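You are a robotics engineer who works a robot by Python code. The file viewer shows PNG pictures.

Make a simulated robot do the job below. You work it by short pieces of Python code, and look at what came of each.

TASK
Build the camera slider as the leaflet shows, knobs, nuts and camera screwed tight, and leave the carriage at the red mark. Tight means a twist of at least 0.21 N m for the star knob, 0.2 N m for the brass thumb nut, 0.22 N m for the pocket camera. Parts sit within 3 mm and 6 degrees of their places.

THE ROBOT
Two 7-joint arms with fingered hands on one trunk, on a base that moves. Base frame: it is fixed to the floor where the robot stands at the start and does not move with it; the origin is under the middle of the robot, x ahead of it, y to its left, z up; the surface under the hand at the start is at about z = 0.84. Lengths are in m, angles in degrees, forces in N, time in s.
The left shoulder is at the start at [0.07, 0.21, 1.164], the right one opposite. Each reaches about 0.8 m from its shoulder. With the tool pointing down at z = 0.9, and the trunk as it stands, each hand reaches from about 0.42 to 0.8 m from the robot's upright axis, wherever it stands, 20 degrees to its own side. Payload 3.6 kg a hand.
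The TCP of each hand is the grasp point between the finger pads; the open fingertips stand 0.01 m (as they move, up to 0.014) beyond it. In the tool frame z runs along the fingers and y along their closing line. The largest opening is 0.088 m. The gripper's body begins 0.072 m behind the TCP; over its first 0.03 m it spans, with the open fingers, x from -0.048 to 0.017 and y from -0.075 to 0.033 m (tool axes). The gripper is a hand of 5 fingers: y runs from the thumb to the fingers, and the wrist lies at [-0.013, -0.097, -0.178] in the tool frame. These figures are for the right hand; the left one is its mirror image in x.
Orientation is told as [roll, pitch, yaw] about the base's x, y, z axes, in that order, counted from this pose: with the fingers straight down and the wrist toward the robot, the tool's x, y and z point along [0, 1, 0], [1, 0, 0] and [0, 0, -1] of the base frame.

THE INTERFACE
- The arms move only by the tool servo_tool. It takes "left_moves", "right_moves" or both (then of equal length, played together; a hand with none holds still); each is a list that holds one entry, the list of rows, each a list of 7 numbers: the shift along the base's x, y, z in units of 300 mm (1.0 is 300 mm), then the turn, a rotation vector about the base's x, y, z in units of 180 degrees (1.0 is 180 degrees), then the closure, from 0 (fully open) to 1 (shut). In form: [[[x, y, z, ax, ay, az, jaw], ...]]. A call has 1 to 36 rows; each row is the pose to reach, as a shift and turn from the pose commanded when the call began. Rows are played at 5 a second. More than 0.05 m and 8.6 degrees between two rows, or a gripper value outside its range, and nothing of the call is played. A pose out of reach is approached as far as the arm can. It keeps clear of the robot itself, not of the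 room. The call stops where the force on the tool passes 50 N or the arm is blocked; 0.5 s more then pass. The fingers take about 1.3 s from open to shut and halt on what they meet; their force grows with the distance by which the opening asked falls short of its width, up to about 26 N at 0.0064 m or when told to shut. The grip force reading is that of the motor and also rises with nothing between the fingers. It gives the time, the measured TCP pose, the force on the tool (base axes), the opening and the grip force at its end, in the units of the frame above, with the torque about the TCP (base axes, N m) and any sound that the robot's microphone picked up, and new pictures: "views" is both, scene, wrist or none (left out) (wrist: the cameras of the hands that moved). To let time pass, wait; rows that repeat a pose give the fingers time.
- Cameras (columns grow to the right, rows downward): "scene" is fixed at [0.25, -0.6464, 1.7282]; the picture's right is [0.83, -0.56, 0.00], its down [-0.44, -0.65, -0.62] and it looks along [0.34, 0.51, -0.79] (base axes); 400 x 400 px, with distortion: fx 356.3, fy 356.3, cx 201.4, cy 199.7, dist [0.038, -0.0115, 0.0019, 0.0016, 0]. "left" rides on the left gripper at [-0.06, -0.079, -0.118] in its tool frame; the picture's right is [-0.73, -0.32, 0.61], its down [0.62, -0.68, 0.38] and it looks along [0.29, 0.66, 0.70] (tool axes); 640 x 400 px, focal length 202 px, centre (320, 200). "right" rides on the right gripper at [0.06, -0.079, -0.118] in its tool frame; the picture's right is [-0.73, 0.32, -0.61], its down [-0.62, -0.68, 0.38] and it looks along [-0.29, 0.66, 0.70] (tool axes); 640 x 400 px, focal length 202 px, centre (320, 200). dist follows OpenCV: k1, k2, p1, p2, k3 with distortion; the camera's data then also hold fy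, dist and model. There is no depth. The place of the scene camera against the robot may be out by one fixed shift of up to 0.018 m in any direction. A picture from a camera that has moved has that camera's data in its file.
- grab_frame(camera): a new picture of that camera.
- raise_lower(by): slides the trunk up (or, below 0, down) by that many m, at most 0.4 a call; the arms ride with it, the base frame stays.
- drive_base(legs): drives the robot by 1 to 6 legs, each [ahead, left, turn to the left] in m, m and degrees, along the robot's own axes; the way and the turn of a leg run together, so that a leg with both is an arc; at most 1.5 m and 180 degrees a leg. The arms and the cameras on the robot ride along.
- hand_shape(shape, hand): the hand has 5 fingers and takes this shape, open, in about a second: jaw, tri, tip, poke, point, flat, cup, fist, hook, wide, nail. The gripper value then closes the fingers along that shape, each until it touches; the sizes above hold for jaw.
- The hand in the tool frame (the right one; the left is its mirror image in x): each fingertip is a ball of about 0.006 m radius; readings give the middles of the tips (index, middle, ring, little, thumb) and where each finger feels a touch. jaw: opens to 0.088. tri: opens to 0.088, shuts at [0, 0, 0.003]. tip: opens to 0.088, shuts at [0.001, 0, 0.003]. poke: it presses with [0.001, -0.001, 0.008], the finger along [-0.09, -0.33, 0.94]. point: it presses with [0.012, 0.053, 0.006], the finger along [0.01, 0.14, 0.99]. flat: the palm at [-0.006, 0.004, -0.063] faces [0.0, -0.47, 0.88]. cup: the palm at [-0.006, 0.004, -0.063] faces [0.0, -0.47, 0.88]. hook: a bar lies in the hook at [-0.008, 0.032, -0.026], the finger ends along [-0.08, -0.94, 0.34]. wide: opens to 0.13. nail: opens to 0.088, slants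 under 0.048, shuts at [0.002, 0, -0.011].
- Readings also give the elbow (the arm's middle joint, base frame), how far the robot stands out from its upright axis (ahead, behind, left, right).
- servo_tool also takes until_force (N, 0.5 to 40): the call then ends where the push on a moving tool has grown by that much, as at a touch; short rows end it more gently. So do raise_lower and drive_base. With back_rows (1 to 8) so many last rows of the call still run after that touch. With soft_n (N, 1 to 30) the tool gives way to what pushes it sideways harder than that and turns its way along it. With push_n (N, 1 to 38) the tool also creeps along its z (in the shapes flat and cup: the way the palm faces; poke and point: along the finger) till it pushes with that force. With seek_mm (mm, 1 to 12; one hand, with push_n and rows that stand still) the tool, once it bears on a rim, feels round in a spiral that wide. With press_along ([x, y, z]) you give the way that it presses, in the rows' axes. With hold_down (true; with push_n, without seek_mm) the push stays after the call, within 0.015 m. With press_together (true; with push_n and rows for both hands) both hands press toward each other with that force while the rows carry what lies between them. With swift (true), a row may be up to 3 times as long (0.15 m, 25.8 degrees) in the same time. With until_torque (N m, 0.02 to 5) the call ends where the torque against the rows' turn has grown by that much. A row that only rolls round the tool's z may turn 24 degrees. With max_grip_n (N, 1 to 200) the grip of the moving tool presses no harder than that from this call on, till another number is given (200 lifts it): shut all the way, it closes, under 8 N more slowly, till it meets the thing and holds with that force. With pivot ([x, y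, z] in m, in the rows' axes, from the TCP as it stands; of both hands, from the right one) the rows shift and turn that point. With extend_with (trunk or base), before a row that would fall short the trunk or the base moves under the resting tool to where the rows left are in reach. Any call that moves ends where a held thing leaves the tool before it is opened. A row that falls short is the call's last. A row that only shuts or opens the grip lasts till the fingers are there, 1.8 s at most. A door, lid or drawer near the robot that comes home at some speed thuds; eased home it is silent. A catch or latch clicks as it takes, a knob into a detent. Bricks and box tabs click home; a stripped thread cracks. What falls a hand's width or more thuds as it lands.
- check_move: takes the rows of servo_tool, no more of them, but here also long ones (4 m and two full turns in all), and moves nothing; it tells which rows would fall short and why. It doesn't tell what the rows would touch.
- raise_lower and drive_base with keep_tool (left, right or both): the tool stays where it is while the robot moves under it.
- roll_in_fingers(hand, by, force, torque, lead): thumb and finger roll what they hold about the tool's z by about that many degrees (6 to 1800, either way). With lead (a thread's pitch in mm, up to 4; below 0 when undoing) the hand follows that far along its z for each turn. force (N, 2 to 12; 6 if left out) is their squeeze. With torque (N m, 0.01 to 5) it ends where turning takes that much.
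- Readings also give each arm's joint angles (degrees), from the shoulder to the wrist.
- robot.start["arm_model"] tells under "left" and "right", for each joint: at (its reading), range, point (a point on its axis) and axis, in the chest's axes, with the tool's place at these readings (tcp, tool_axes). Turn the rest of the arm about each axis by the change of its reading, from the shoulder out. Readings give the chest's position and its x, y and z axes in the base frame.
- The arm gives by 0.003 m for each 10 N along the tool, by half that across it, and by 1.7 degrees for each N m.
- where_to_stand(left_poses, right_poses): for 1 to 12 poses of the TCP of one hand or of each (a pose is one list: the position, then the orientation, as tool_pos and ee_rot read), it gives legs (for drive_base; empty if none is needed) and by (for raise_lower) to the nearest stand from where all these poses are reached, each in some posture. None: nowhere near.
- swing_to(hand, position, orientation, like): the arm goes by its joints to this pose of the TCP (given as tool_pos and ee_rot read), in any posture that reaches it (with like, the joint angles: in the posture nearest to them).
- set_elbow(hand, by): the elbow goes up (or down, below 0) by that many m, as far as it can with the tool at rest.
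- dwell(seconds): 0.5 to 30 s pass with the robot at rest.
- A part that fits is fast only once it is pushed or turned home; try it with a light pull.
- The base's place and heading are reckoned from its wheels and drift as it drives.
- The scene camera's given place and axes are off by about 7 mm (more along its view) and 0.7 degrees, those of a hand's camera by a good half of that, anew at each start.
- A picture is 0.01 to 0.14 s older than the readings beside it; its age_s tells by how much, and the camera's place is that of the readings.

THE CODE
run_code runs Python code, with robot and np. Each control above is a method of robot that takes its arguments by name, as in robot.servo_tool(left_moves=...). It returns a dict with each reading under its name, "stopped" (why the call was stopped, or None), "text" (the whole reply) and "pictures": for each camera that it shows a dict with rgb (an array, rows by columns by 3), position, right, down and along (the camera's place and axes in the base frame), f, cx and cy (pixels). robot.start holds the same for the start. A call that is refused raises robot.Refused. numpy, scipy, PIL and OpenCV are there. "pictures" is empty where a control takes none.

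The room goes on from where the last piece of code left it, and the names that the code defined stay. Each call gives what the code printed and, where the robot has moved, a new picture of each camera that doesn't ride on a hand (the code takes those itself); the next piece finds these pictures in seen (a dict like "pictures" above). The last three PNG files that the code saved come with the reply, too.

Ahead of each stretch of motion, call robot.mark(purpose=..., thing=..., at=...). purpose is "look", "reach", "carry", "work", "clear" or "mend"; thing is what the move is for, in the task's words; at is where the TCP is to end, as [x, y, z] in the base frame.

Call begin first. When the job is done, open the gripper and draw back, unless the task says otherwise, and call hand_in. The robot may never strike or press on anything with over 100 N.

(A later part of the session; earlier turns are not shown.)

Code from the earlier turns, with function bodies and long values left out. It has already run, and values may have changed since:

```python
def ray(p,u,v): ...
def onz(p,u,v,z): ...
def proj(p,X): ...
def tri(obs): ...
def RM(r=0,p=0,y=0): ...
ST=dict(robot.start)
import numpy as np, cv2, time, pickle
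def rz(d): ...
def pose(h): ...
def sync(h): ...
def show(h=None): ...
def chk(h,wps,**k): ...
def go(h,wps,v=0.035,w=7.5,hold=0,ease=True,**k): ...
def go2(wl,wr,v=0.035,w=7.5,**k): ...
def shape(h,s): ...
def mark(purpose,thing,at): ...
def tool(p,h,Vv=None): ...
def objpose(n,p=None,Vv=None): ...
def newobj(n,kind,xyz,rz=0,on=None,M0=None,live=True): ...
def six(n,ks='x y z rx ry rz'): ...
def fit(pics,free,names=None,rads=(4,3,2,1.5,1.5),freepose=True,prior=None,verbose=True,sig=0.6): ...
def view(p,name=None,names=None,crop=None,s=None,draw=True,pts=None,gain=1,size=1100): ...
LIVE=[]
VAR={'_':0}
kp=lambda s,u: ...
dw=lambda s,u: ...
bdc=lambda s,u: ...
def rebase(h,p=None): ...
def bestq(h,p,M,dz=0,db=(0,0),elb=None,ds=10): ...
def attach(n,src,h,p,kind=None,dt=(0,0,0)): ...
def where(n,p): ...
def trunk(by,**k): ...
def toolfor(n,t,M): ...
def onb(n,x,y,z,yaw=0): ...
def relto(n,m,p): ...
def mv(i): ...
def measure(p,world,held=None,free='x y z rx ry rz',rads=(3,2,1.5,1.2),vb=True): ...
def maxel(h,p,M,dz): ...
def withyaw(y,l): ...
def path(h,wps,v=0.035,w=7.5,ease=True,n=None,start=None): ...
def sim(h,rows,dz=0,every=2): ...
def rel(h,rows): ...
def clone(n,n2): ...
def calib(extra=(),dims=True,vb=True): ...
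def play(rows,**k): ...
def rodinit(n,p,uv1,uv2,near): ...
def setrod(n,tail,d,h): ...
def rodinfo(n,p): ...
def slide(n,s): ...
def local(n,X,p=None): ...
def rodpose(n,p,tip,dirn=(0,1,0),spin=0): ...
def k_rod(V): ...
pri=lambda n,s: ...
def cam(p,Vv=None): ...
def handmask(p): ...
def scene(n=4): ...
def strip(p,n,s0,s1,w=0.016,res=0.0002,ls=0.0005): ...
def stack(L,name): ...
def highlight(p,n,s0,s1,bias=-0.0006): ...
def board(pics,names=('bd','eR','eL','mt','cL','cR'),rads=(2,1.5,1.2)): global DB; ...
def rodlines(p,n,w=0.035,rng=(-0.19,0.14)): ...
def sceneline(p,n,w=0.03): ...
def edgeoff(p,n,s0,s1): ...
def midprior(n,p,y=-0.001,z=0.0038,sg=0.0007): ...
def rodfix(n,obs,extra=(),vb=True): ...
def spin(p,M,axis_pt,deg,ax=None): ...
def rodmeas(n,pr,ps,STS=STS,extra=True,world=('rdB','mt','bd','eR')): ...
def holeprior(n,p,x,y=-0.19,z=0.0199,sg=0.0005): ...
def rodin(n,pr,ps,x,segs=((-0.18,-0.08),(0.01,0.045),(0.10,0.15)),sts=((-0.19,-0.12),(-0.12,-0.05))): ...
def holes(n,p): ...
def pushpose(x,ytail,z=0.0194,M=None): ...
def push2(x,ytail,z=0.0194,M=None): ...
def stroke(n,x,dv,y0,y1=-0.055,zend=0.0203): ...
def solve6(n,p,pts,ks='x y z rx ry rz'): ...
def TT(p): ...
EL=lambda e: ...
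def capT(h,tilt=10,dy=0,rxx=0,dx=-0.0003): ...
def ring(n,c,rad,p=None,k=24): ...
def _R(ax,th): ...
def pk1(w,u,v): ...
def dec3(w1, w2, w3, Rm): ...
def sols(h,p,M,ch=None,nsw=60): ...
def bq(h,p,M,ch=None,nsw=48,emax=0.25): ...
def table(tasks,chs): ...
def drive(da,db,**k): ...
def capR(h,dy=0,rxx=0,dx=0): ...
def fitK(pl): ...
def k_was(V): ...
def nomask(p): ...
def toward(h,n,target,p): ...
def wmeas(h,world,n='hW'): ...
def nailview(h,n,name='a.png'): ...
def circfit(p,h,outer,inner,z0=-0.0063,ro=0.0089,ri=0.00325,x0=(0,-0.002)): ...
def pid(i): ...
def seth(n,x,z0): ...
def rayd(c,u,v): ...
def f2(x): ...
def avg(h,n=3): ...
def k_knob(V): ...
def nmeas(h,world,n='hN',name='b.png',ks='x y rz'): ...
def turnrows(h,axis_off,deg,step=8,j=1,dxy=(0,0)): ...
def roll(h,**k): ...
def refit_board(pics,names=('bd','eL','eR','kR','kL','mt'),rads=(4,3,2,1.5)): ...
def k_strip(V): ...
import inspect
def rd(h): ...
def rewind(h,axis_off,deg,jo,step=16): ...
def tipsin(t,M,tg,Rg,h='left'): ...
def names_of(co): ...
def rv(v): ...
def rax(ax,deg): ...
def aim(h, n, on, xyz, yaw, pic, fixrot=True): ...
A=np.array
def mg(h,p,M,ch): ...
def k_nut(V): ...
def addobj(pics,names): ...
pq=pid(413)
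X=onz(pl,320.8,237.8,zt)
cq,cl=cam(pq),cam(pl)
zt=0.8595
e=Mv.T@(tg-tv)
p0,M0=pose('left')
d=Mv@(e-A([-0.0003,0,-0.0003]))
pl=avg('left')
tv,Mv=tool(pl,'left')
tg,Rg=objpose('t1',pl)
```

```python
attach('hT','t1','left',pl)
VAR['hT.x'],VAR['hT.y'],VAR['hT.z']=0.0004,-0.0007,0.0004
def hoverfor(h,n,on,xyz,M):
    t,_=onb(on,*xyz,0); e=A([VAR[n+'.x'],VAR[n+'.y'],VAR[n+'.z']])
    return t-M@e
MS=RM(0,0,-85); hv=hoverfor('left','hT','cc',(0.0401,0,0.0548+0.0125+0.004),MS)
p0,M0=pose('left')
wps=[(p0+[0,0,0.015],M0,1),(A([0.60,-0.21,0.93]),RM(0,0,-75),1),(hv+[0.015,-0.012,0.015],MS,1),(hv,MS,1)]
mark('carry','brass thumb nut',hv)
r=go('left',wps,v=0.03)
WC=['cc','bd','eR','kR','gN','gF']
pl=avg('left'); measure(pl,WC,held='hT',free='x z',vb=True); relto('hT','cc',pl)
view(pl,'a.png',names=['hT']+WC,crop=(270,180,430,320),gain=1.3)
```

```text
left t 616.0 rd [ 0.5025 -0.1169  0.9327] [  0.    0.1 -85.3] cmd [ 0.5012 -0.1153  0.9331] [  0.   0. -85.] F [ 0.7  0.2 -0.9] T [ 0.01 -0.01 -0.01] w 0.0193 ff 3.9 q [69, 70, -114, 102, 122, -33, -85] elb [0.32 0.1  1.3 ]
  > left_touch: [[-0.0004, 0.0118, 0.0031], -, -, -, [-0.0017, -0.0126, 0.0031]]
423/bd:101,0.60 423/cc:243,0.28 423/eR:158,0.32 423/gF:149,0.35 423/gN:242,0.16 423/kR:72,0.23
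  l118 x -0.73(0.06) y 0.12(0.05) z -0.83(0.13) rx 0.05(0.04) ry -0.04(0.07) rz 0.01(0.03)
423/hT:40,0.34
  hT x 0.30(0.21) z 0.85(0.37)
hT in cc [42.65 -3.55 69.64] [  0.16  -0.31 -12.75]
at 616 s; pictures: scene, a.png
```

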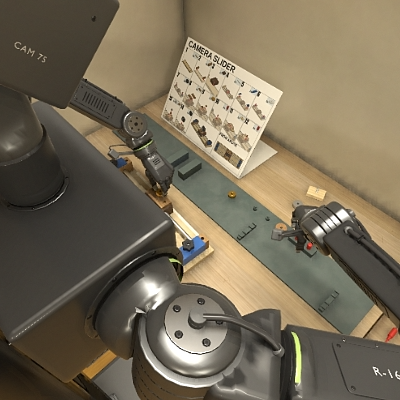

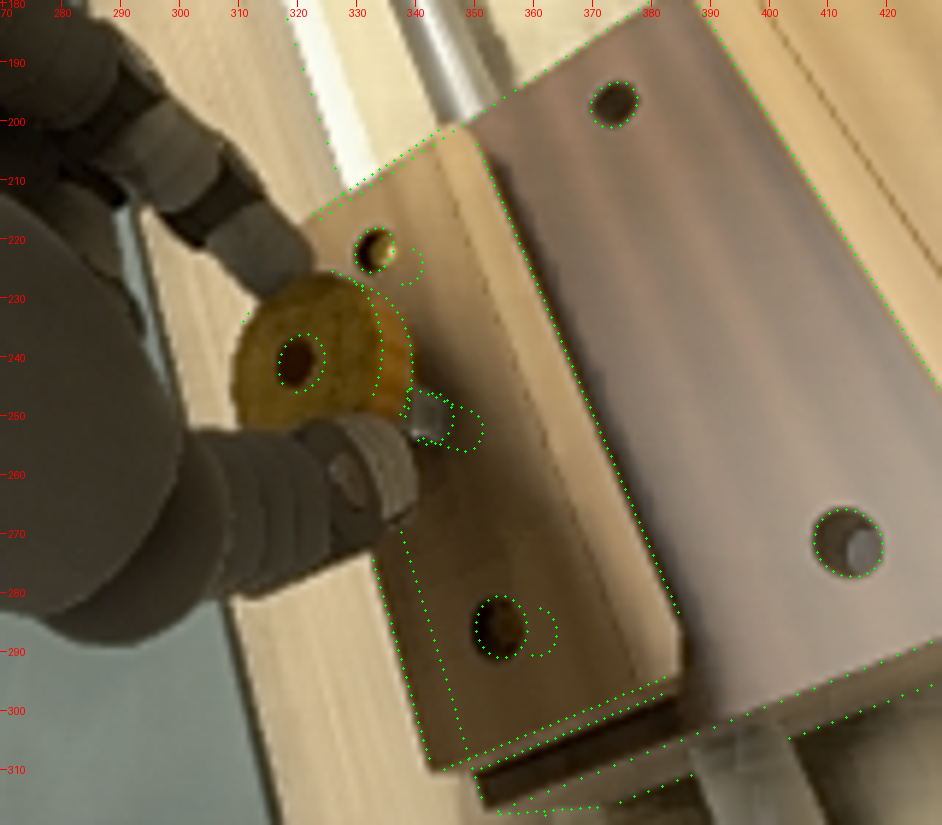

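```python
def corr(h,n,on,xyz,pic):
    t,_=onb(on,*xyz,0); to,_=objpose(n,pic); p0,M0=pose(h); return p0+(t-to),M0
p1,M1=corr('left','hT','cc',(0.0401,0,0.0692),pl)
r=go('left',[(p1,M1,1)],v=0.003,hold=1)
pl=avg('left'); measure(pl,WC,held='hT',free='x z',vb=True); relto('hT','cc',pl)
view(pl,'a.png',names=['hT']+WC,crop=(290,210,370,290),gain=1.8)
```

```text
left t 616.7 rd [ 0.5009 -0.1121  0.9318] [ -0.1   0.1 -85.2] cmd [ 0.4988 -0.1116  0.9327] [  0.   0. -85.] F [-1.2 -0.6 -0.4] T [-0.   -0.01  0.05] w 0.0193 ff 3.8 q [68, 70, -113, 102, 122, -33, -86] elb [0.32 0.1  1.31]
  > left_touch: [[-0.0003, 0.0118, 0.0026], -, -, -, [-0.0008, -0.0116, 0.0029]]
426/bd:102,0.67 426/cc:241,0.21 426/eR:152,0.36 426/gF:134,0.36 426/gN:233,0.15 426/kR:71,0.19
  l119 x -1.07(0.06) y 0.41(0.06) z -0.85(0.14) rx 0.08(0.04) ry -0.04(0.07) rz 0.03(0.03)
426/hT:35,0.33
  hT x 0.51(0.21) z 0.80(0.40)
hT in cc [39.25  0.96 68.08] [  0.18  -0.19 -12.65]
at 617 s; pictures: scene, a.png
```

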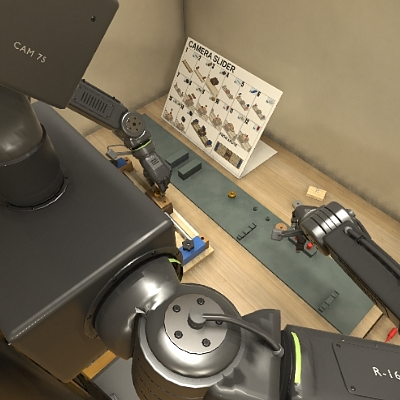

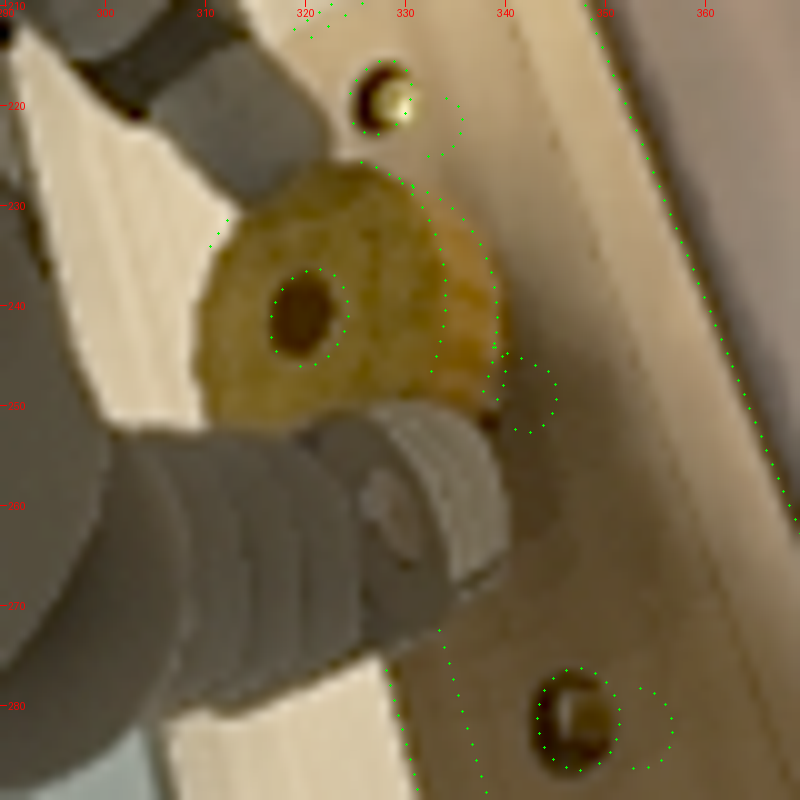

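```python
p0,M0=pose('left'); d=A([0.0006,-0.0006,0])
rows=[(p0+d,M0,1) for i in range(12)]
r=play({'left':rows},push_n=2.0); sync('left'); print(r['stopped'])
pl=avg('left'); measure(pl,WC,held='hT',free='x z',vb=True); relto('hT','cc',pl)
view(pl,'a.png',names=['hT']+WC,crop=(290,210,370,290),gain=1.8)
```

```text
left t 619.3 rd [ 0.4997 -0.1135  0.9245] [ -0.1   0.1 -85.3] cmd [ 0.4997 -0.1135  0.9245] [ -0.1   0.1 -85.3] F [-0.9 -0.5  0.4] T [-0.   -0.01 -0.02] w 0.0192 ff 4.1 q [67, 69, -113, 100, 123, -32, -87] elb [0.32 0.1  1.3 ]
  > left_mean force: [-0.43, 0.03, -0.15] | left_touch: [[0.0002, 0.012, 0.0028], -, -, -, [-0.0007, -0.0125, 0.0031]] | right_mean force: [-0.02, 0.07, -0.02]
None
429/bd:48,0.70 429/cc:237,0.22 429/eR:160,0.29 429/gF:128,0.40 429/gN:239,0.14 429/kR:66,0.18
  l120 x -0.97(0.05) y 0.44(0.06) z -0.54(0.12) rx 0.03(0.04) ry -0.02(0.07) rz 0.14(0.03)
429/hT:39,0.21
  hT x 0.29(0.30) z 1.15(0.43)
hT in cc [39.18  0.5  61.04] [  0.13  -0.18 -12.58]
at 619 s; pictures: scene, a.png
```

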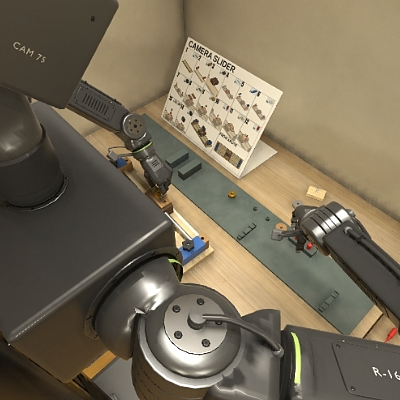

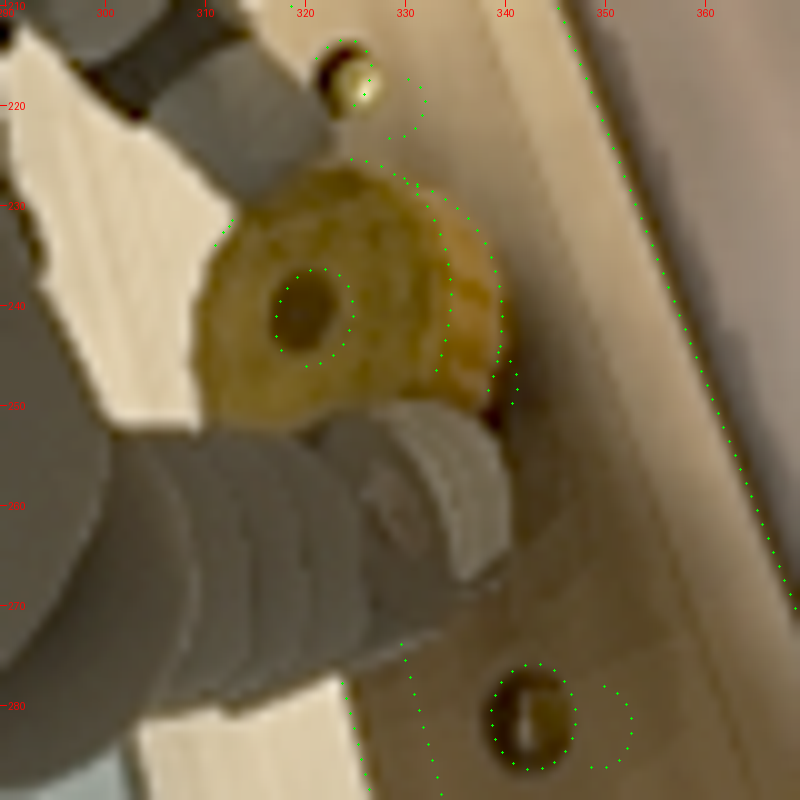

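```python
p0,M0=pose('left')
rows=[(p0,M0,1) for i in range(7)]
r=play({'left':rows},push_n=2.5); sync('left'); print(r['stopped'])
pl=avg('left'); measure(pl,WC,held='hT',free='x z',vb=True); relto('hT','cc',pl)
view(pl,'a.png',names=['hT']+WC,crop=(290,210,370,290),gain=1.8)
```

```text
left t 620.9 rd [ 0.4997 -0.1135  0.9242] [ -0.1   0.1 -85.3] cmd [ 0.4997 -0.1135  0.9242] [ -0.1   0.1 -85.3] F [-0.8  0.5  1.9] T [-0.01 -0.02  0.04] w 0.0192 ff 4.3 q [67, 69, -113, 100, 123, -32, -87] elb [0.32 0.1  1.3 ]
  > left_mean force: [-0.57, 0.45, 1.62] | left_touch: [[-0.0005, 0.013, 0.0034], -, -, -, [-0.0017, -0.0129, 0.0028]] | right_mean force: [0.09, 0.15, 0.07]
None
432/bd:50,0.73 432/cc:238,0.24 432/eR:162,0.33 432/gF:130,0.40 432/gN:239,0.14 432/kR:68,0.17
  l121 x -1.04(0.05) y 0.53(0.06) z -0.59(0.12) rx 0.04(0.04) ry -0.03(0.07) rz 0.16(0.03)
432/hT:37,0.25
  hT x 0.15(0.29) z 0.84(0.42)
hT in cc [39.05  0.47 61.08] [  0.14  -0.18 -12.56]
at 621 s; pictures: scene, a.png
```

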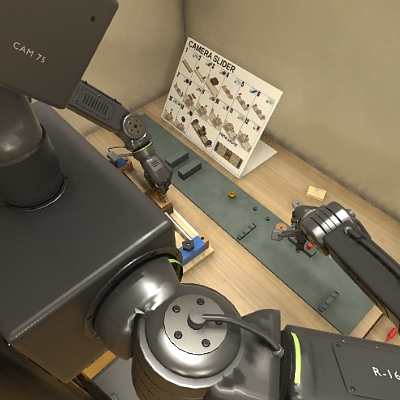

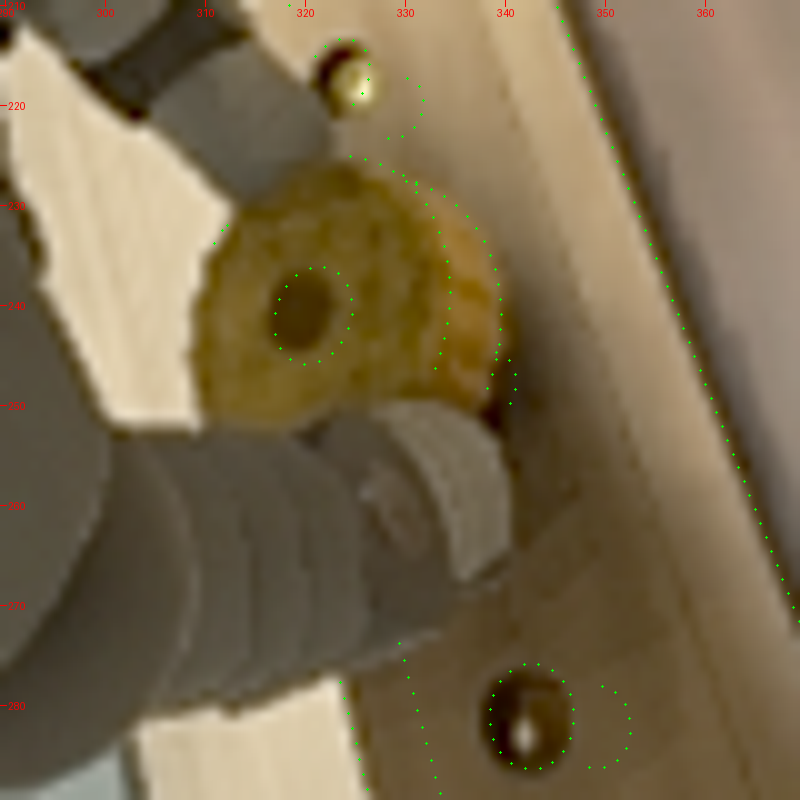

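```python
p0,M0=pose('left')
mark('work','brass thumb nut',p0+[0,0,-0.0035])
r=roll('left',by=960,force=5,torque=0.07,lead=1.5)
pl=avg('left'); measure(pl,WC,vb=True)
LIVE.remove('hT'); newobj('tF','nut',(0.0401,0,0.0575),0,on='cc'); addobj([pl],['tF'])
fit([pl],['tF.z'],names=['tF'],rads=(3,2,1.5,1.2),freepose=False)
view(pl,'a.png',names=['tF']+WC,crop=(290,210,370,290),gain=1.8)
```

```text
left t 674.4 rd [ 0.5007 -0.1127  0.9178] [ -0.1   0.1 -85.3] cmd [ 0.5007 -0.1127  0.9178] [ -0.1   0.1 -85.3] F [-0.4 -0.8  0.2] T [0.   0.   0.03] w 0.028 ff 0.0 q [66, 69, -113, 100, 123, -32, -88] elb [0.32 0.1  1.3 ]
  > fingers rolled: 957.0 | strokes: 27
['t: 674.4', 'fingers rolled: 957.0', 'strokes: 27']
435/bd:97,0.33 435/cc:249,0.39 435/eR:162,0.35 435/gF:75,0.23 435/gN:150,0.22 435/kR:65,0.18
  l122 x -0.36(0.07) y 0.83(0.05) z 0.41(0.15) rx 0.06(0.04) ry -0.06(0.07) rz -0.04(0.03)
435/tF:42,0.50
  tF z 58.31(0.27)
at 674 s; pictures: scene, a.png
```

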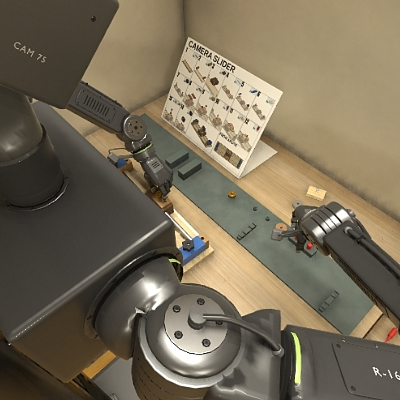

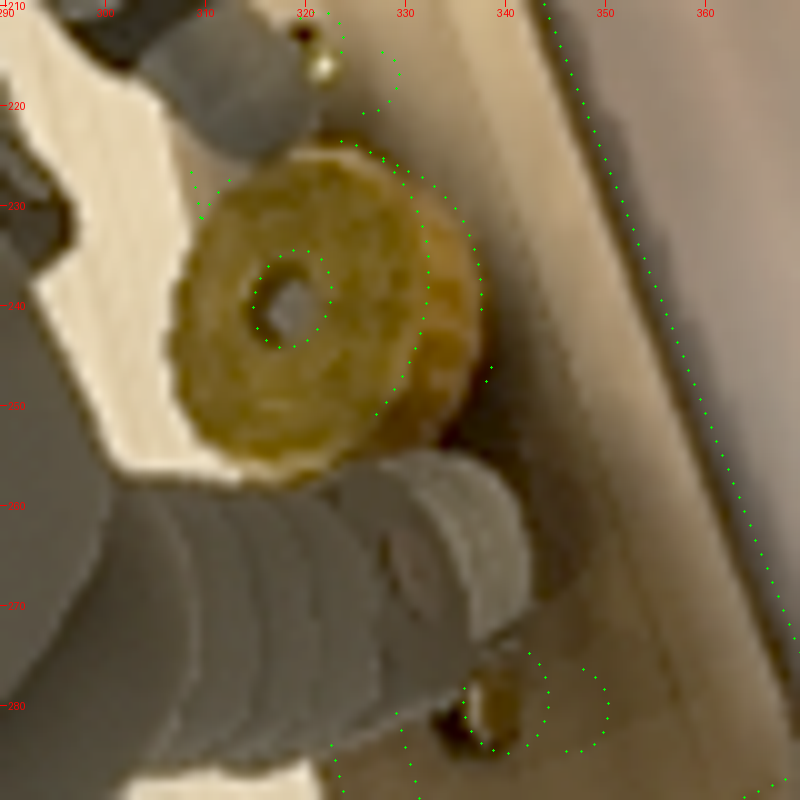

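```python
WB_=['bd','eR','kR']
def cmeas(h,extra=(),held=None,free='x z',vb=True):
    p=avg(h)
    fit([p],['cc.y'],names=WB_+['cc','gN','gF']+list(extra),rads=(5,3,2,1.5,1.2),verbose=2 if vb else False)
    if held: fit([p],six(held,free),names=[held],rads=(2,1.5,1.2),freepose=False); relto(held,'cc',p)
    return p
fit([pl],['cc.y'],names=WC,rads=(5,3,2,1.5,1.2),verbose=2)
fit([pl],['tF.z','tF.x'],names=['tF'],rads=(2,1.5,1.2),freepose=False)
view(pl,'a.png',names=['tF']+WC,crop=(260,100,480,320),gain=1.3)
tv,Mv=tool(pl,'left'); tg,Rg=objpose('tF',pl); print(np.round(Mv.T@(tg-tv)*1000,1),ST['left_fingertips'])
```

```text
435/bd:31,0.43 435/cc:239,0.23 435/eR:158,0.55 435/gF:115,0.37 435/gN:244,0.16 435/kR:61,0.12
  cc y -2.06(0.38)
  l122 x -1.94(0.05) y 0.97(0.40) z 0.12(0.12) rx 0.01(0.06) ry 0.01(0.07) rz 0.05(0.04)
435/tF:33,0.34
  tF z 57.44(0.36) x 39.27(0.27)
[ 0.8  0.2 -0.8] [[-0.0007, 0.0215, 0.0038], [0.0067, -0.002, -0.0401], [0.0215, -0.0049, -0.0471], [0.0308, -0.0065, -0.0524], [-0.0012, -0.0211, 0.0027]]
at 674 s; pictures: a.png
```

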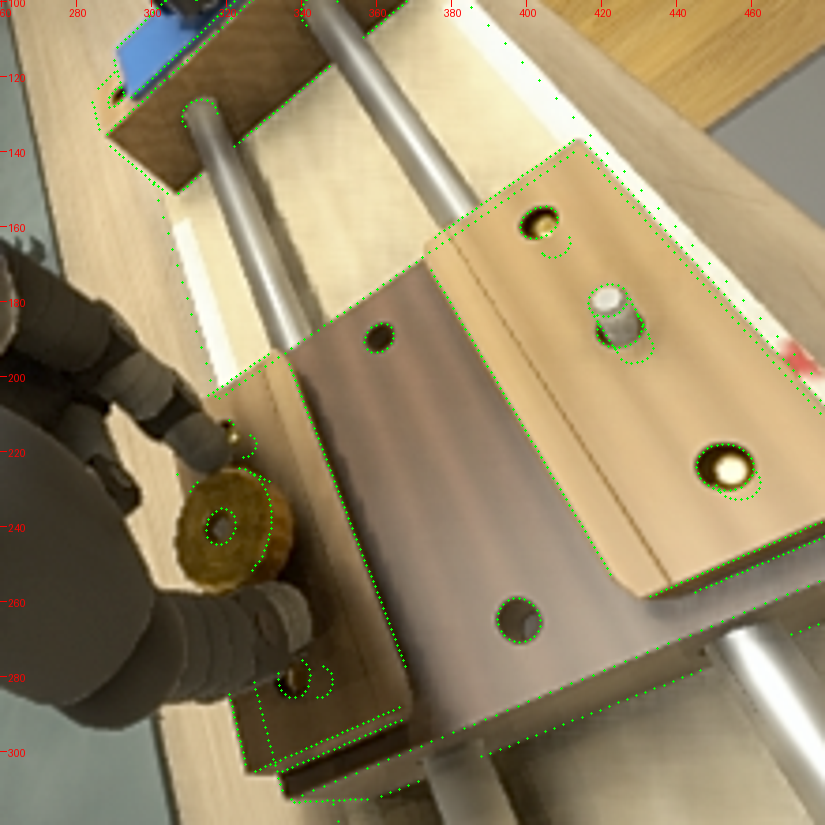

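```python
p0,M0=pose('left'); tv,Mv=tool(pl,'left'); tg,_=objpose('tF',pl)
NC=tg-(tv-p0); ML=RM(0,0,-28)
kr,_=onb('bd',-0.0003,-0.1903,0.0617,0); MRk=RM(0,0,65)
pR0,MR0=pose('right')
wl=[(p0+[0,0,0.014],M0,0.6),(NC+[0,0,0.022],ML,0.6)]
wr=[(kr+[0.05,-0.07,0.08],RM(0,0,55),1),(kr+[0,0,0.009+0.012],MRk,1)]
print(chk('left',wl),chk('right',wr))
print(bq('left',NC,RM(0,0,-28)),bq('left',NC,RM(0,0,-150)))
```

```text
every row is in reach
left fingertips at the last pose, as now bent (base frame): [[0.531, -0.048, 0.938], [0.512, -0.033, 0.982], [0.514, -0.019, 0.989], [0.515, -0.01, 0.994], [0.492, -0.034, 0.939]] every row is in reach
right fingertips at the last pose, as now bent (base frame): [[0.491, -0.2, 0.941], [0.507, -0.205, 0.942], [0.509, -0.243, 0.991], [0.517, -0.246, 0.997], [0.482, -0.261, 0.942]]
(27, [-22, 39, -2, 116, 43, -51, -14], [0.14, 0.01, 1.13]) (14, [82, 46, -132, 85, 128, -62, -135], [0.43, 0.03, 1.31])
at 674 s; pictures: scene
```

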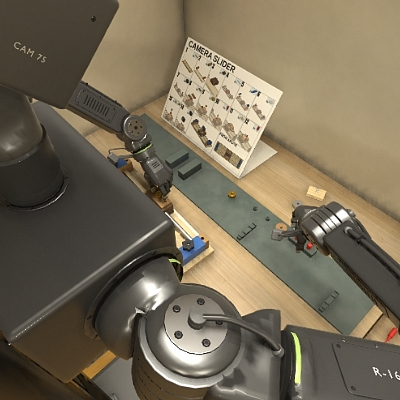

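```python
wr=[(kr+[0.05,-0.07,0.08],RM(0,0,55),0.8),(kr+[0,0,0.009+0.010],MRk,0.97)]
mark('reach','brass thumb nut',NC)
r=go2(wl,wr)
shape('left','tri')
pr_=avg('right'); measure(pr_,['bd','eR','kR','cc','mt'],vb=True)
tvr,Mvr=tool(pr_,'right'); print('knob in right tool',np.round(Mvr.T@(kr-tvr)*1000,1),ST['right_fingertips'])
view(pr_,'a.png',names=['bd','eR','kR','cc','nR','tF','gF','gN'],crop=(150,0,400,310))
```

```text
left t 678.2 rd [ 0.5009 -0.1147  0.9416] [ -0.2  -0.2 -27.9] cmd [ 0.5015 -0.1128  0.9406] [  0.   0. -28.] F [0.8 0.3 0. ] T [ 0.03  0.02 -0.01] w 0.0329 ff 0.1 q [45, 78, -94, 121, 15, -26, 56] elb [0.27 0.12 1.3 ]
right t 678.2 rd [ 0.4522 -0.2998  0.9427] [ 0.1  0.1 64.9] cmd [ 0.4529 -0.301   0.9421] [ 0.  0. 65.] F [ 0.6 -0.2  0.1] T [-0.02  0.04  0.04] w 0.0028 ff 0.0 q [57, 20, -106, 112, 23, -51, 48] elb [ 0.45 -0.68  1.19]
438/bd:153,0.57 438/cc:238,0.36 438/eR:104,0.17 438/kR:148,0.21 438/mt:86,0.13
  r116 x -0.42(0.07) y 0.83(0.07) z -1.21(0.18) rx -0.04(0.04) ry -0.08(0.05) rz 0.05(0.04)
knob in right tool [ 0.3  0.9 17.6] [[0.0075, 0.0073, 0.0035], [-0.0068, 0.0071, 0.0031], [-0.0217, -0.0061, -0.0478], [-0.0315, -0.0081, -0.052], [-0.0002, -0.0067, 0.0019]]
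at 679 s; pictures: scene, a.png
```

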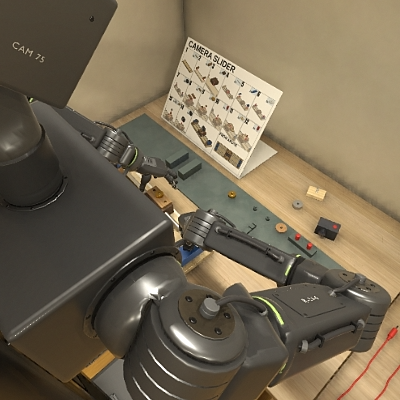

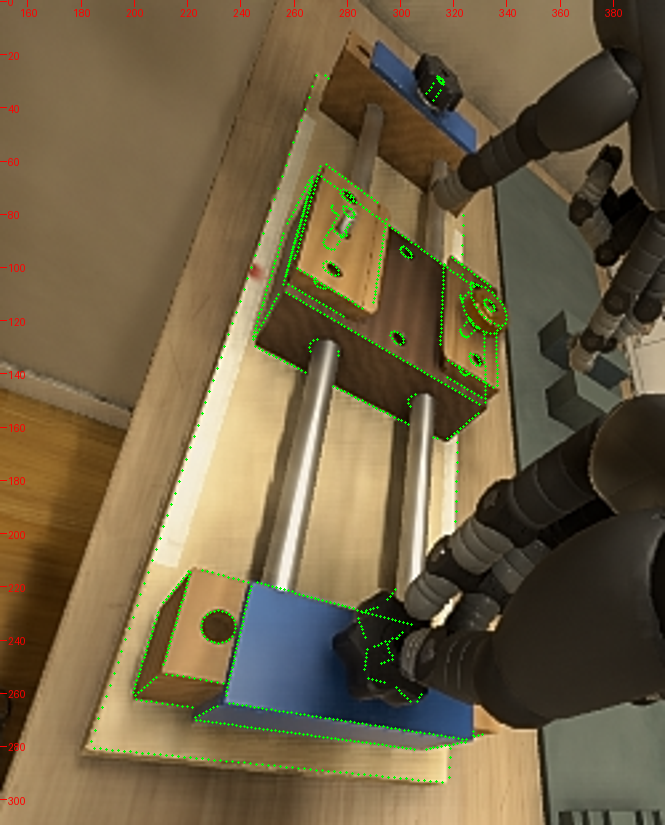

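```python
pR0,MR0=pose('right'); d=Mvr@A([0.0003,-0.0005,0])
mark('work','board',pR0+[0,0,-0.009])
r=play({'right':[(pR0+d,MR0,0.97)]*7},push_n=10,hold_down=True); sync('right')
pl=cmeas('left')
tv,Mv=tool(pl,'left'); tg,_=objpose('tF',pl); e=Mv.T@(tg-tv); print(np.round(e*1000,1))
p0,M0=pose('left'); d=Mv@(e-A([0,0,-0.0005]))
mark('reach','brass thumb nut',p0+d)
r=go('left',[(p0+d+[0,0,0.010],M0,0.52),(p0+d,M0,0.6)],v=0.012,hold=1); show('right')
pl=cmeas('left')
tv,Mv=tool(pl,'left'); tg,_=objpose('tF',pl); e=Mv.T@(tg-tv); print(np.round(e*1000,1),ST['left_fingertips'])
view(pl,'a.png',names=['tF']+WC,crop=(270,190,390,310),gain=1.4)
```

```text
right t 681.0 rd [ 0.4501 -0.2996  0.9333] [ 0.2  0.1 64.9] cmd [ 0.4501 -0.2996  0.9333] [ 0.2  0.1 64.9] F [-0.8 -1.7 10.8] T [-0.13  0.1  -0.01] w 0.0024 ff 0.0 q [56, 20, -106, 111, 22, -50, 48] elb [ 0.45 -0.67  1.19]
  > left_mean force: [0.1, -0.24, 0.14] | right_mean force: [0.28, -1.1, 7.52] | right_still pressing with: 10 | right_touch: [-, -, -, -, [0.0023, -0.0107, 0.0095]]
441/bd:99,0.28 441/cc:183,0.37 441/eR:243,0.25 441/gF:58,0.38 441/gN:152,0.28 441/kR:138,0.57
  cc y -1.25(0.18)
  l123 x -0.13(0.09) y 1.28(0.18) z 0.22(0.13) rx -0.05(0.05) ry 0.05(0.06) rz -0.17(0.02)
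[ 1.7 -2.  22.3]
left t 682.7 rd [ 0.4997 -0.1107  0.9189] [ -0.2  -0.2 -27.9] cmd [ 0.5006 -0.1105  0.9178] [  0.   0. -28.] F [-0.1  0.7 -0.6] T [-0.   -0.02 -0.01] w 0.0344 ff 0.0 q [41, 76, -93, 117, 10, -24, 60] elb [0.27 0.11 1.28]
  > right_still pressing with: 10 | right_touch: [[0.0043, 0.0067, 0.0089], -, -, -, -]
right t 682.7 rd [ 0.4503 -0.2998  0.9327] [ 0.3  0.1 65. ] cmd [ 0.4501 -0.2996  0.9333] [ 0.2  0.1 64.9] F [-0.1  3.7  5.7] T [ 0.12 -0.03 -0.01] w 0.0061 ff 13.8 q [55, 20, -106, 110, 22, -50, 48] elb [ 0.45 -0.68  1.19]
  > right_still pressing with: 10 | right_touch: [[0.0043, 0.0067, 0.0089], -, -, -, -]
444/bd:41,0.74 444/cc:297,0.22 444/eR:217,0.17 444/gF:81,0.69 444/gN:296,0.39 444/kR:102,0.35
  cc y -1.67(0.16)
  l124 x -1.30(0.04) y 1.53(0.15) z -0.95(0.11) rx -0.11(0.04) ry -0.01(0.05) rz 0.41(0.02)
[-1.9  2.1 -1.2] [[-0.0077, 0.0233, 0.0025], [0.0068, 0.0236, 0.0029], [0.0215, -0.0049, -0.0471], [0.0308, -0.0065, -0.0524], [0.0001, -0.0251, 0.0029]]
at 683 s; pictures: scene, a.png
```

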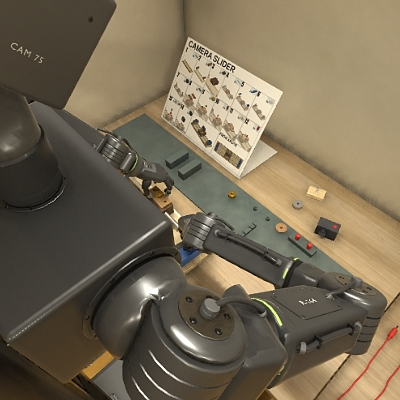

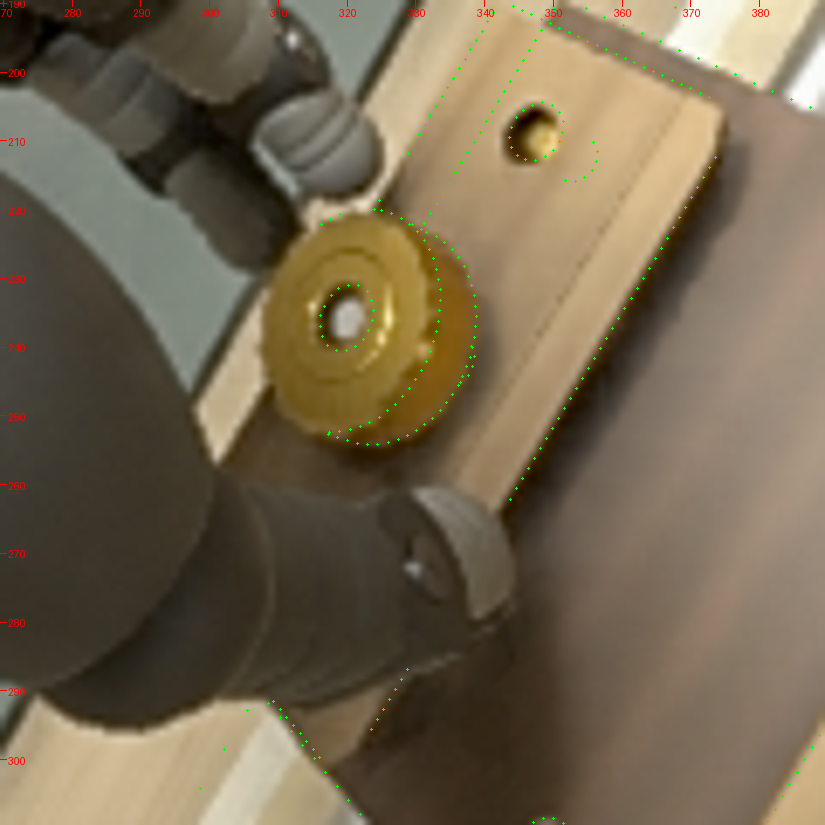

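```python
pr_=avg('right'); measure(pr_,['bd','eR','kR','cc','mt'],vb=True)
tvr,Mvr=tool(pr_,'right'); print('knob in right tool',np.round(Mvr.T@(kr-tvr)*1000,1),ST['right_fingertips'])
view(pr_,'a.png',names=['bd','eR','kR'],crop=(250,190,370,300),gain=2)
```

```text
447/bd:133,0.56 447/cc:241,0.28 447/eR:108,0.18 447/kR:151,0.20 447/mt:65,0.22
  r117 x -0.42(0.06) y 1.31(0.07) z -0.40(0.17) rx 0.00(0.04) ry -0.12(0.05) rz 0.06(0.04)
knob in right tool [-1.   0.4  8.2] [[0.0073, 0.0062, 0.0029], [-0.0074, 0.0047, 0.0023], [-0.021, -0.0057, -0.0474], [-0.0303, -0.0076, -0.0533], [0.0003, -0.0042, -0.0004]]
at 683 s; pictures: a.png
```

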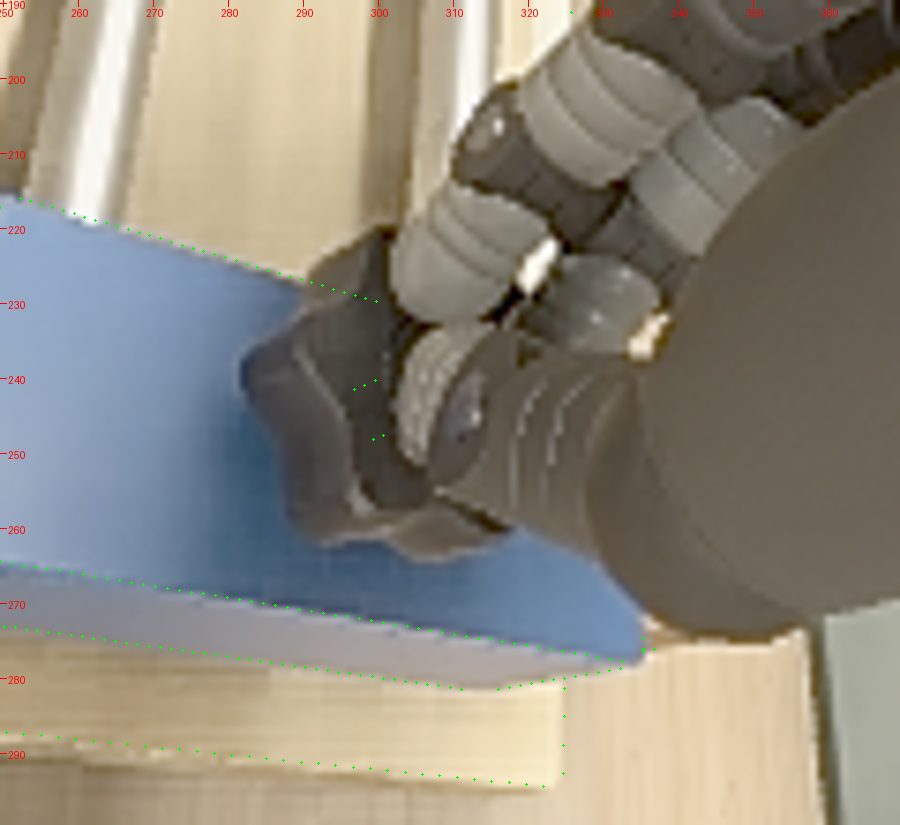

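```python
p0,M0=pose('left'); d=Mv@A([-0.0014,0.0016,-0.0003])
mark('work','brass thumb nut',p0+d)
r=play({'left':[(p0+d,M0,0.62),(p0+d,M0,0.66),(p0+d,M0,1),(p0+d,M0,1)]},max_grip_n=22)
pl=cmeas('left',vb=False)
tv,Mv=tool(pl,'left'); tg,_=objpose('tF',pl); e=Mv.T@(tg-tv); print(np.round(e*1000,1),ST['left_fingertips'])
ax=A([e[0],e[1],0])*0.7
rows=turnrows('left',ax,120,step=4)
r=play({'left':rows},until_torque=0.22); print(r['stopped']); show('right')
pl=cmeas('left',vb=False)
tv,Mv=tool(pl,'left'); tg,_=objpose('tF',pl); e=Mv.T@(tg-tv); print(np.round(e*1000,1),ST['left_fingertips'])
view(pl,'a.png',names=['tF']+WC,crop=(270,190,390,310),gain=1.4)
```

```text
left t 685.1 rd [ 0.5011 -0.1127  0.9179] [ -0.2  -0.2 -27.9] cmd [ 0.5013 -0.1125  0.9181] [  0.   0. -28.] F [1.1 1.3 0.7] T [ 0.02 -0.03 -0.02] w 0.0156 ff 15.8 q [41, 76, -93, 117, 10, -25, 60] elb [0.27 0.11 1.29]
  > left_mean force: [-0.01, 0.32, 0.26] | left_touch: [[-0.0067, 0.0117, 0.0038], [0.0053, 0.0111, 0.0023], -, -, [-0.0014, -0.011, 0.0017]] | right_mean force: [0.39, 0.4, 10.81] | right_still pressing with: 10 | right_touch: [[0.0044, 0.0093, 0.01], [-0.0114, 0.0063, 0.0101], -, -, [0.003, -0.011, 0.0101]]
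[-1.9  0.1 -0.7] [[-0.0081, 0.0156, 0.0039], [0.0063, 0.0128, 0.003], [0.0204, -0.0059, -0.0529], [0.0296, -0.0062, -0.0581], [0.0002, -0.0145, 0.0021]]
left t 692.0 rd [ 0.5009 -0.116   0.919 ] [   0.3   -0.3 -147.6] cmd [ 0.5015 -0.1148  0.9181] [   0.    0. -148.] F [ 2.4 -1.3  0.5] T [-0.02 -0.02  0.09] w 0.0133 ff 22.6 q [72, 52, -115, 86, 117, -68, -128] elb [0.4  0.05 1.29]
  > left_touch: [[-0.0121, 0.0091, 0.0032], [0.0051, 0.0099, 0.0022], -, -, [-0.0017, -0.0114, 0.0025]] | right_still pressing with: 10 | right_touch: [[0.0043, 0.0083, 0.01], [-0.0115, 0.0068, 0.0107], -, -, [0.0031, -0.0114, 0.0093]]
None
right t 692.0 rd [ 0.4509 -0.2993  0.9331] [ 0.3  0.  65.1] cmd [ 0.4501 -0.2996  0.9333] [ 0.2  0.1 64.9] F [ 0.2 -1.1 10. ] T [-0.01  0.    0.01] w 0.0051 ff 0.1 q [55, 20, -106, 111, 22, -50, 48] elb [ 0.45 -0.67  1.19]
  > left_touch: [[-0.0121, 0.0091, 0.0032], [0.0051, 0.0099, 0.0022], -, -, [-0.0017, -0.0114, 0.0025]] | right_still pressing with: 10 | right_touch: [[0.0043, 0.0083, 0.01], [-0.0115, 0.0068, 0.0107], -, -, [0.0031, -0.0114, 0.0093]]
[-3.3  1.4 -0.8] [[-0.0122, 0.013, 0.0028], [0.0083, 0.0122, 0.0028], [0.0213, -0.0037, -0.0553], [0.031, -0.0036, -0.0594], [-0.0018, -0.0129, 0.0017]]
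at 692 s; pictures: scene, a.png
```

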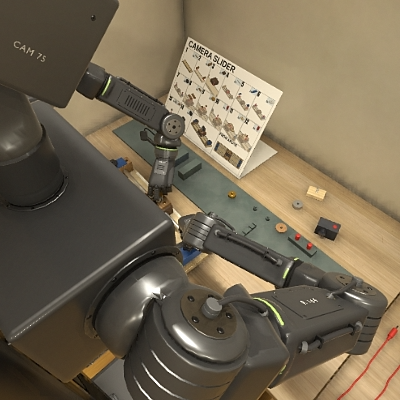

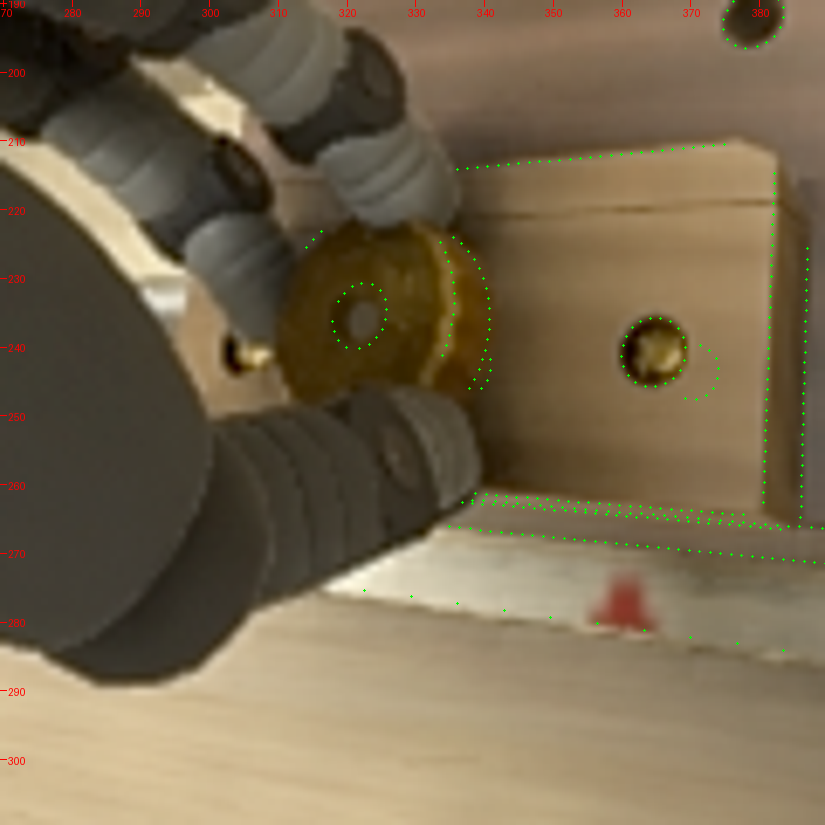

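```python
p0,M0=pose('left'); ax=A([e[0],e[1],0])
c0=p0+M0@ax; n=8; rows=[(p0,M0,0.6),(p0,M0,0.6)]
for i in range(1,n+1):
    Mi=rz(95*i/n)@M0; ai=ax+(A([-0.0004,0.0005,0])-ax)*min(1,i/3); rows.append((c0-Mi@ai,Mi,0.6))
r=play({'left':rows})
pl=cmeas('left',vb=False)
fit([pl],['tF.x','tF.y'],names=['tF'],rads=(2,1.5,1.2),freepose=False)
tv,Mv=tool(pl,'left'); tg,_=objpose('tF',pl); e=Mv.T@(tg-tv); print(np.round(e*1000,1),ST['left_fingertips'])
view(pl,'a.png',names=['tF']+WC,crop=(270,190,390,310),gain=1.4)
```

```text
left t 696.0 rd [ 0.4969 -0.1127  0.9192] [  0.1  -0.3 -53.2] cmd [ 0.4986 -0.1121  0.9181] [  0.   0. -53.] F [-0.2  1.   0.2] T [ 0.02  0.02 -0.01] w 0.036 ff 0.0 q [71, 74, -123, 110, 69, -8, -11] elb [0.3  0.11 1.31]
  > right_still pressing with: 10 | right_touch: [[0.0045, 0.0096, 0.0108], -, -, -, [0.0023, -0.0095, 0.0096]]
456/tF:53,0.23
  tF x 38.68(0.15) y -0.08(0.14)
[-0.2  2.3  0.2] [[-0.0071, 0.0238, 0.0022], [0.0078, 0.0244, 0.003], [0.0211, -0.0051, -0.0462], [0.0302, -0.006, -0.0521], [-0.001, -0.0247, 0.0016]]
at 696 s; pictures: scene, a.png
```

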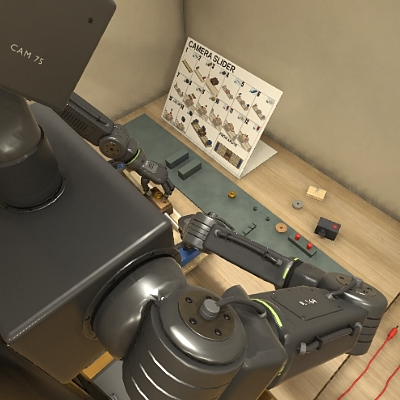

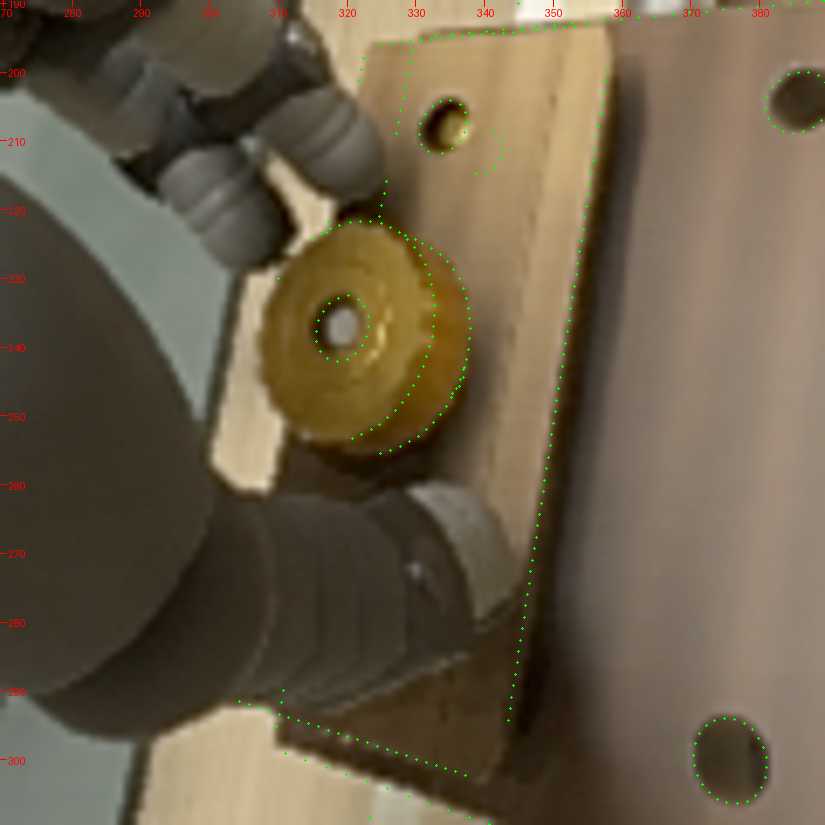

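```python
VAR.update({'tF.x':0.0401,'tF.y':0.0,'tF.z':0.0558})
tg,_=objpose('tF',pl); e=Mv.T@(tg-tv); print(np.round(e*1000,1))
p0,M0=pose('left'); d=Mv@(e-A([-0.0002,0.0012,-0.0006]))
r=play({'left':[(p0+d,M0,0.62),(p0+d,M0,0.66),(p0+d,M0,1),(p0+d,M0,1),(p0+d,M0,1)]},max_grip_n=20)
def tcirc(h):
    T=[t for t in ST[h+'_touch'] if isinstance(t,(list,tuple,np.ndarray))] if not isinstance(ST[h+'_touch'],str) else None
    return T
print(type(ST['left_touch']),ST['left_touch'])
pl=cmeas('left',vb=False)
tv,Mv=tool(pl,'left'); tg,_=objpose('tF',pl); e=Mv.T@(tg-tv); print(np.round(e*1000,1),ST['left_fingertips'])
view(pl,'a.png',names=['tF']+WC,crop=(270,190,390,310),gain=1.4)
```

```text
[1.  3.1 1.8]
left t 698.1 rd [ 0.4998 -0.1137  0.9168] [  0.1  -0.3 -53.2] cmd [ 0.5006 -0.1129  0.9157] [  0.   0. -53.] F [1.9 0.8 2. ] T [-0.04  0.02  0.02] w 0.0191 ff 18.0 q [70, 73, -123, 110, 69, -8, -11] elb [0.3  0.11 1.31]
  > left_mean force: [1.08, 0.69, 0.2] | left_touch: [[-0.0071, 0.0127, 0.0031], [0.0052, 0.0118, 0.0018], -, -, [-0.0012, -0.0102, 0.0023]] | right_mean force: [-0.03, -1.82, 10.49] | right_still pressing with: 10 | right_touch: [[0.0053, 0.0094, 0.01], -, -, -, [0.0032, -0.0109, 0.0102]]
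<class 'list'> [[-0.0071, 0.0127, 0.0031], [0.0052, 0.0118, 0.0018], None, None, [-0.0012, -0.0102, 0.0023]]
[-0.9  1.9 -0.5] [[-0.0066, 0.0161, 0.0028], [0.0089, 0.0141, 0.0017], [0.0205, -0.0063, -0.0543], [0.0293, -0.0064, -0.0572], [-0.0001, -0.0132, 0.0017]]
at 698 s; pictures: scene, a.png
```

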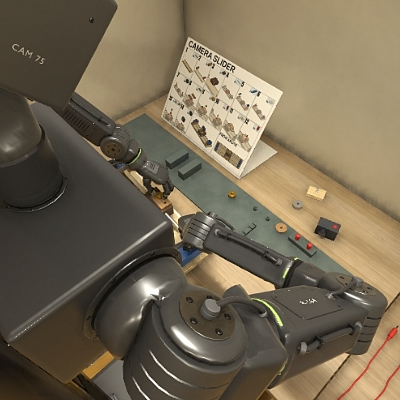

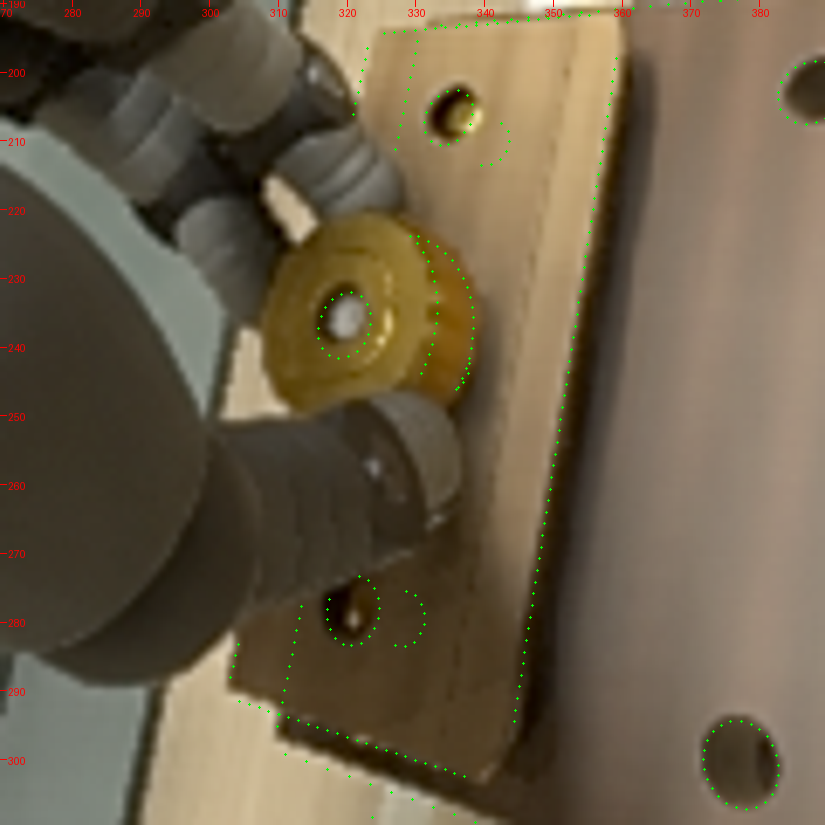

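```python
rows=turnrows('left',A([-0.0009,0.0018,0]),96,step=3)
r=play({'left':rows},until_torque=0.22); print(r['stopped'])
pl=cmeas('left',vb=False)
tv,Mv=tool(pl,'left'); tg,_=objpose('tF',pl); e=Mv.T@(tg-tv); print(np.round(e*1000,1),ST['left_fingertips'])
view(pl,'a.png',names=['tF']+WC,crop=(270,190,390,310),gain=1.4)
```

```text
left t 702.6 rd [ 0.5005 -0.1154  0.9169] [  0.   -0.4 -91.5] cmd [ 0.5005 -0.1154  0.9169] [  0.   -0.4 -91.5] F [-0.4 -1.4  0.4] T [-0.01  0.03  0.  ] w 0.0052 ff 20.0 q [66, 68, -111, 98, 124, -37, -93] elb [0.33 0.1  1.29]
STOPPED: stopped in row 15 (left hand): the held thing left the tool; the commanded pose is now the measured one
  > left_touch: [[-0.0018, -0.002, -0.0015], -, -, -, -] | right_still pressing with: 10 | right_touch: [-, -, -, -, [0.0033, -0.0093, 0.0095]] | stopped in row 15 (left hand): the held thing left the tool; the commanded pose is now the measured one
stopped in row 15 (left hand): the held thing left the tool; the commanded pose is now the measured one
[ 0.1 -0.3 -0.7] [[-0.0049, -0.0007, -0.002], [0.0092, 0.0071, 0.0017], [0.0206, -0.0038, -0.0546], [0.0312, -0.0053, -0.0589], [0.0051, 0.0034, -0.0031]]
at 703 s; pictures: scene, a.png
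```

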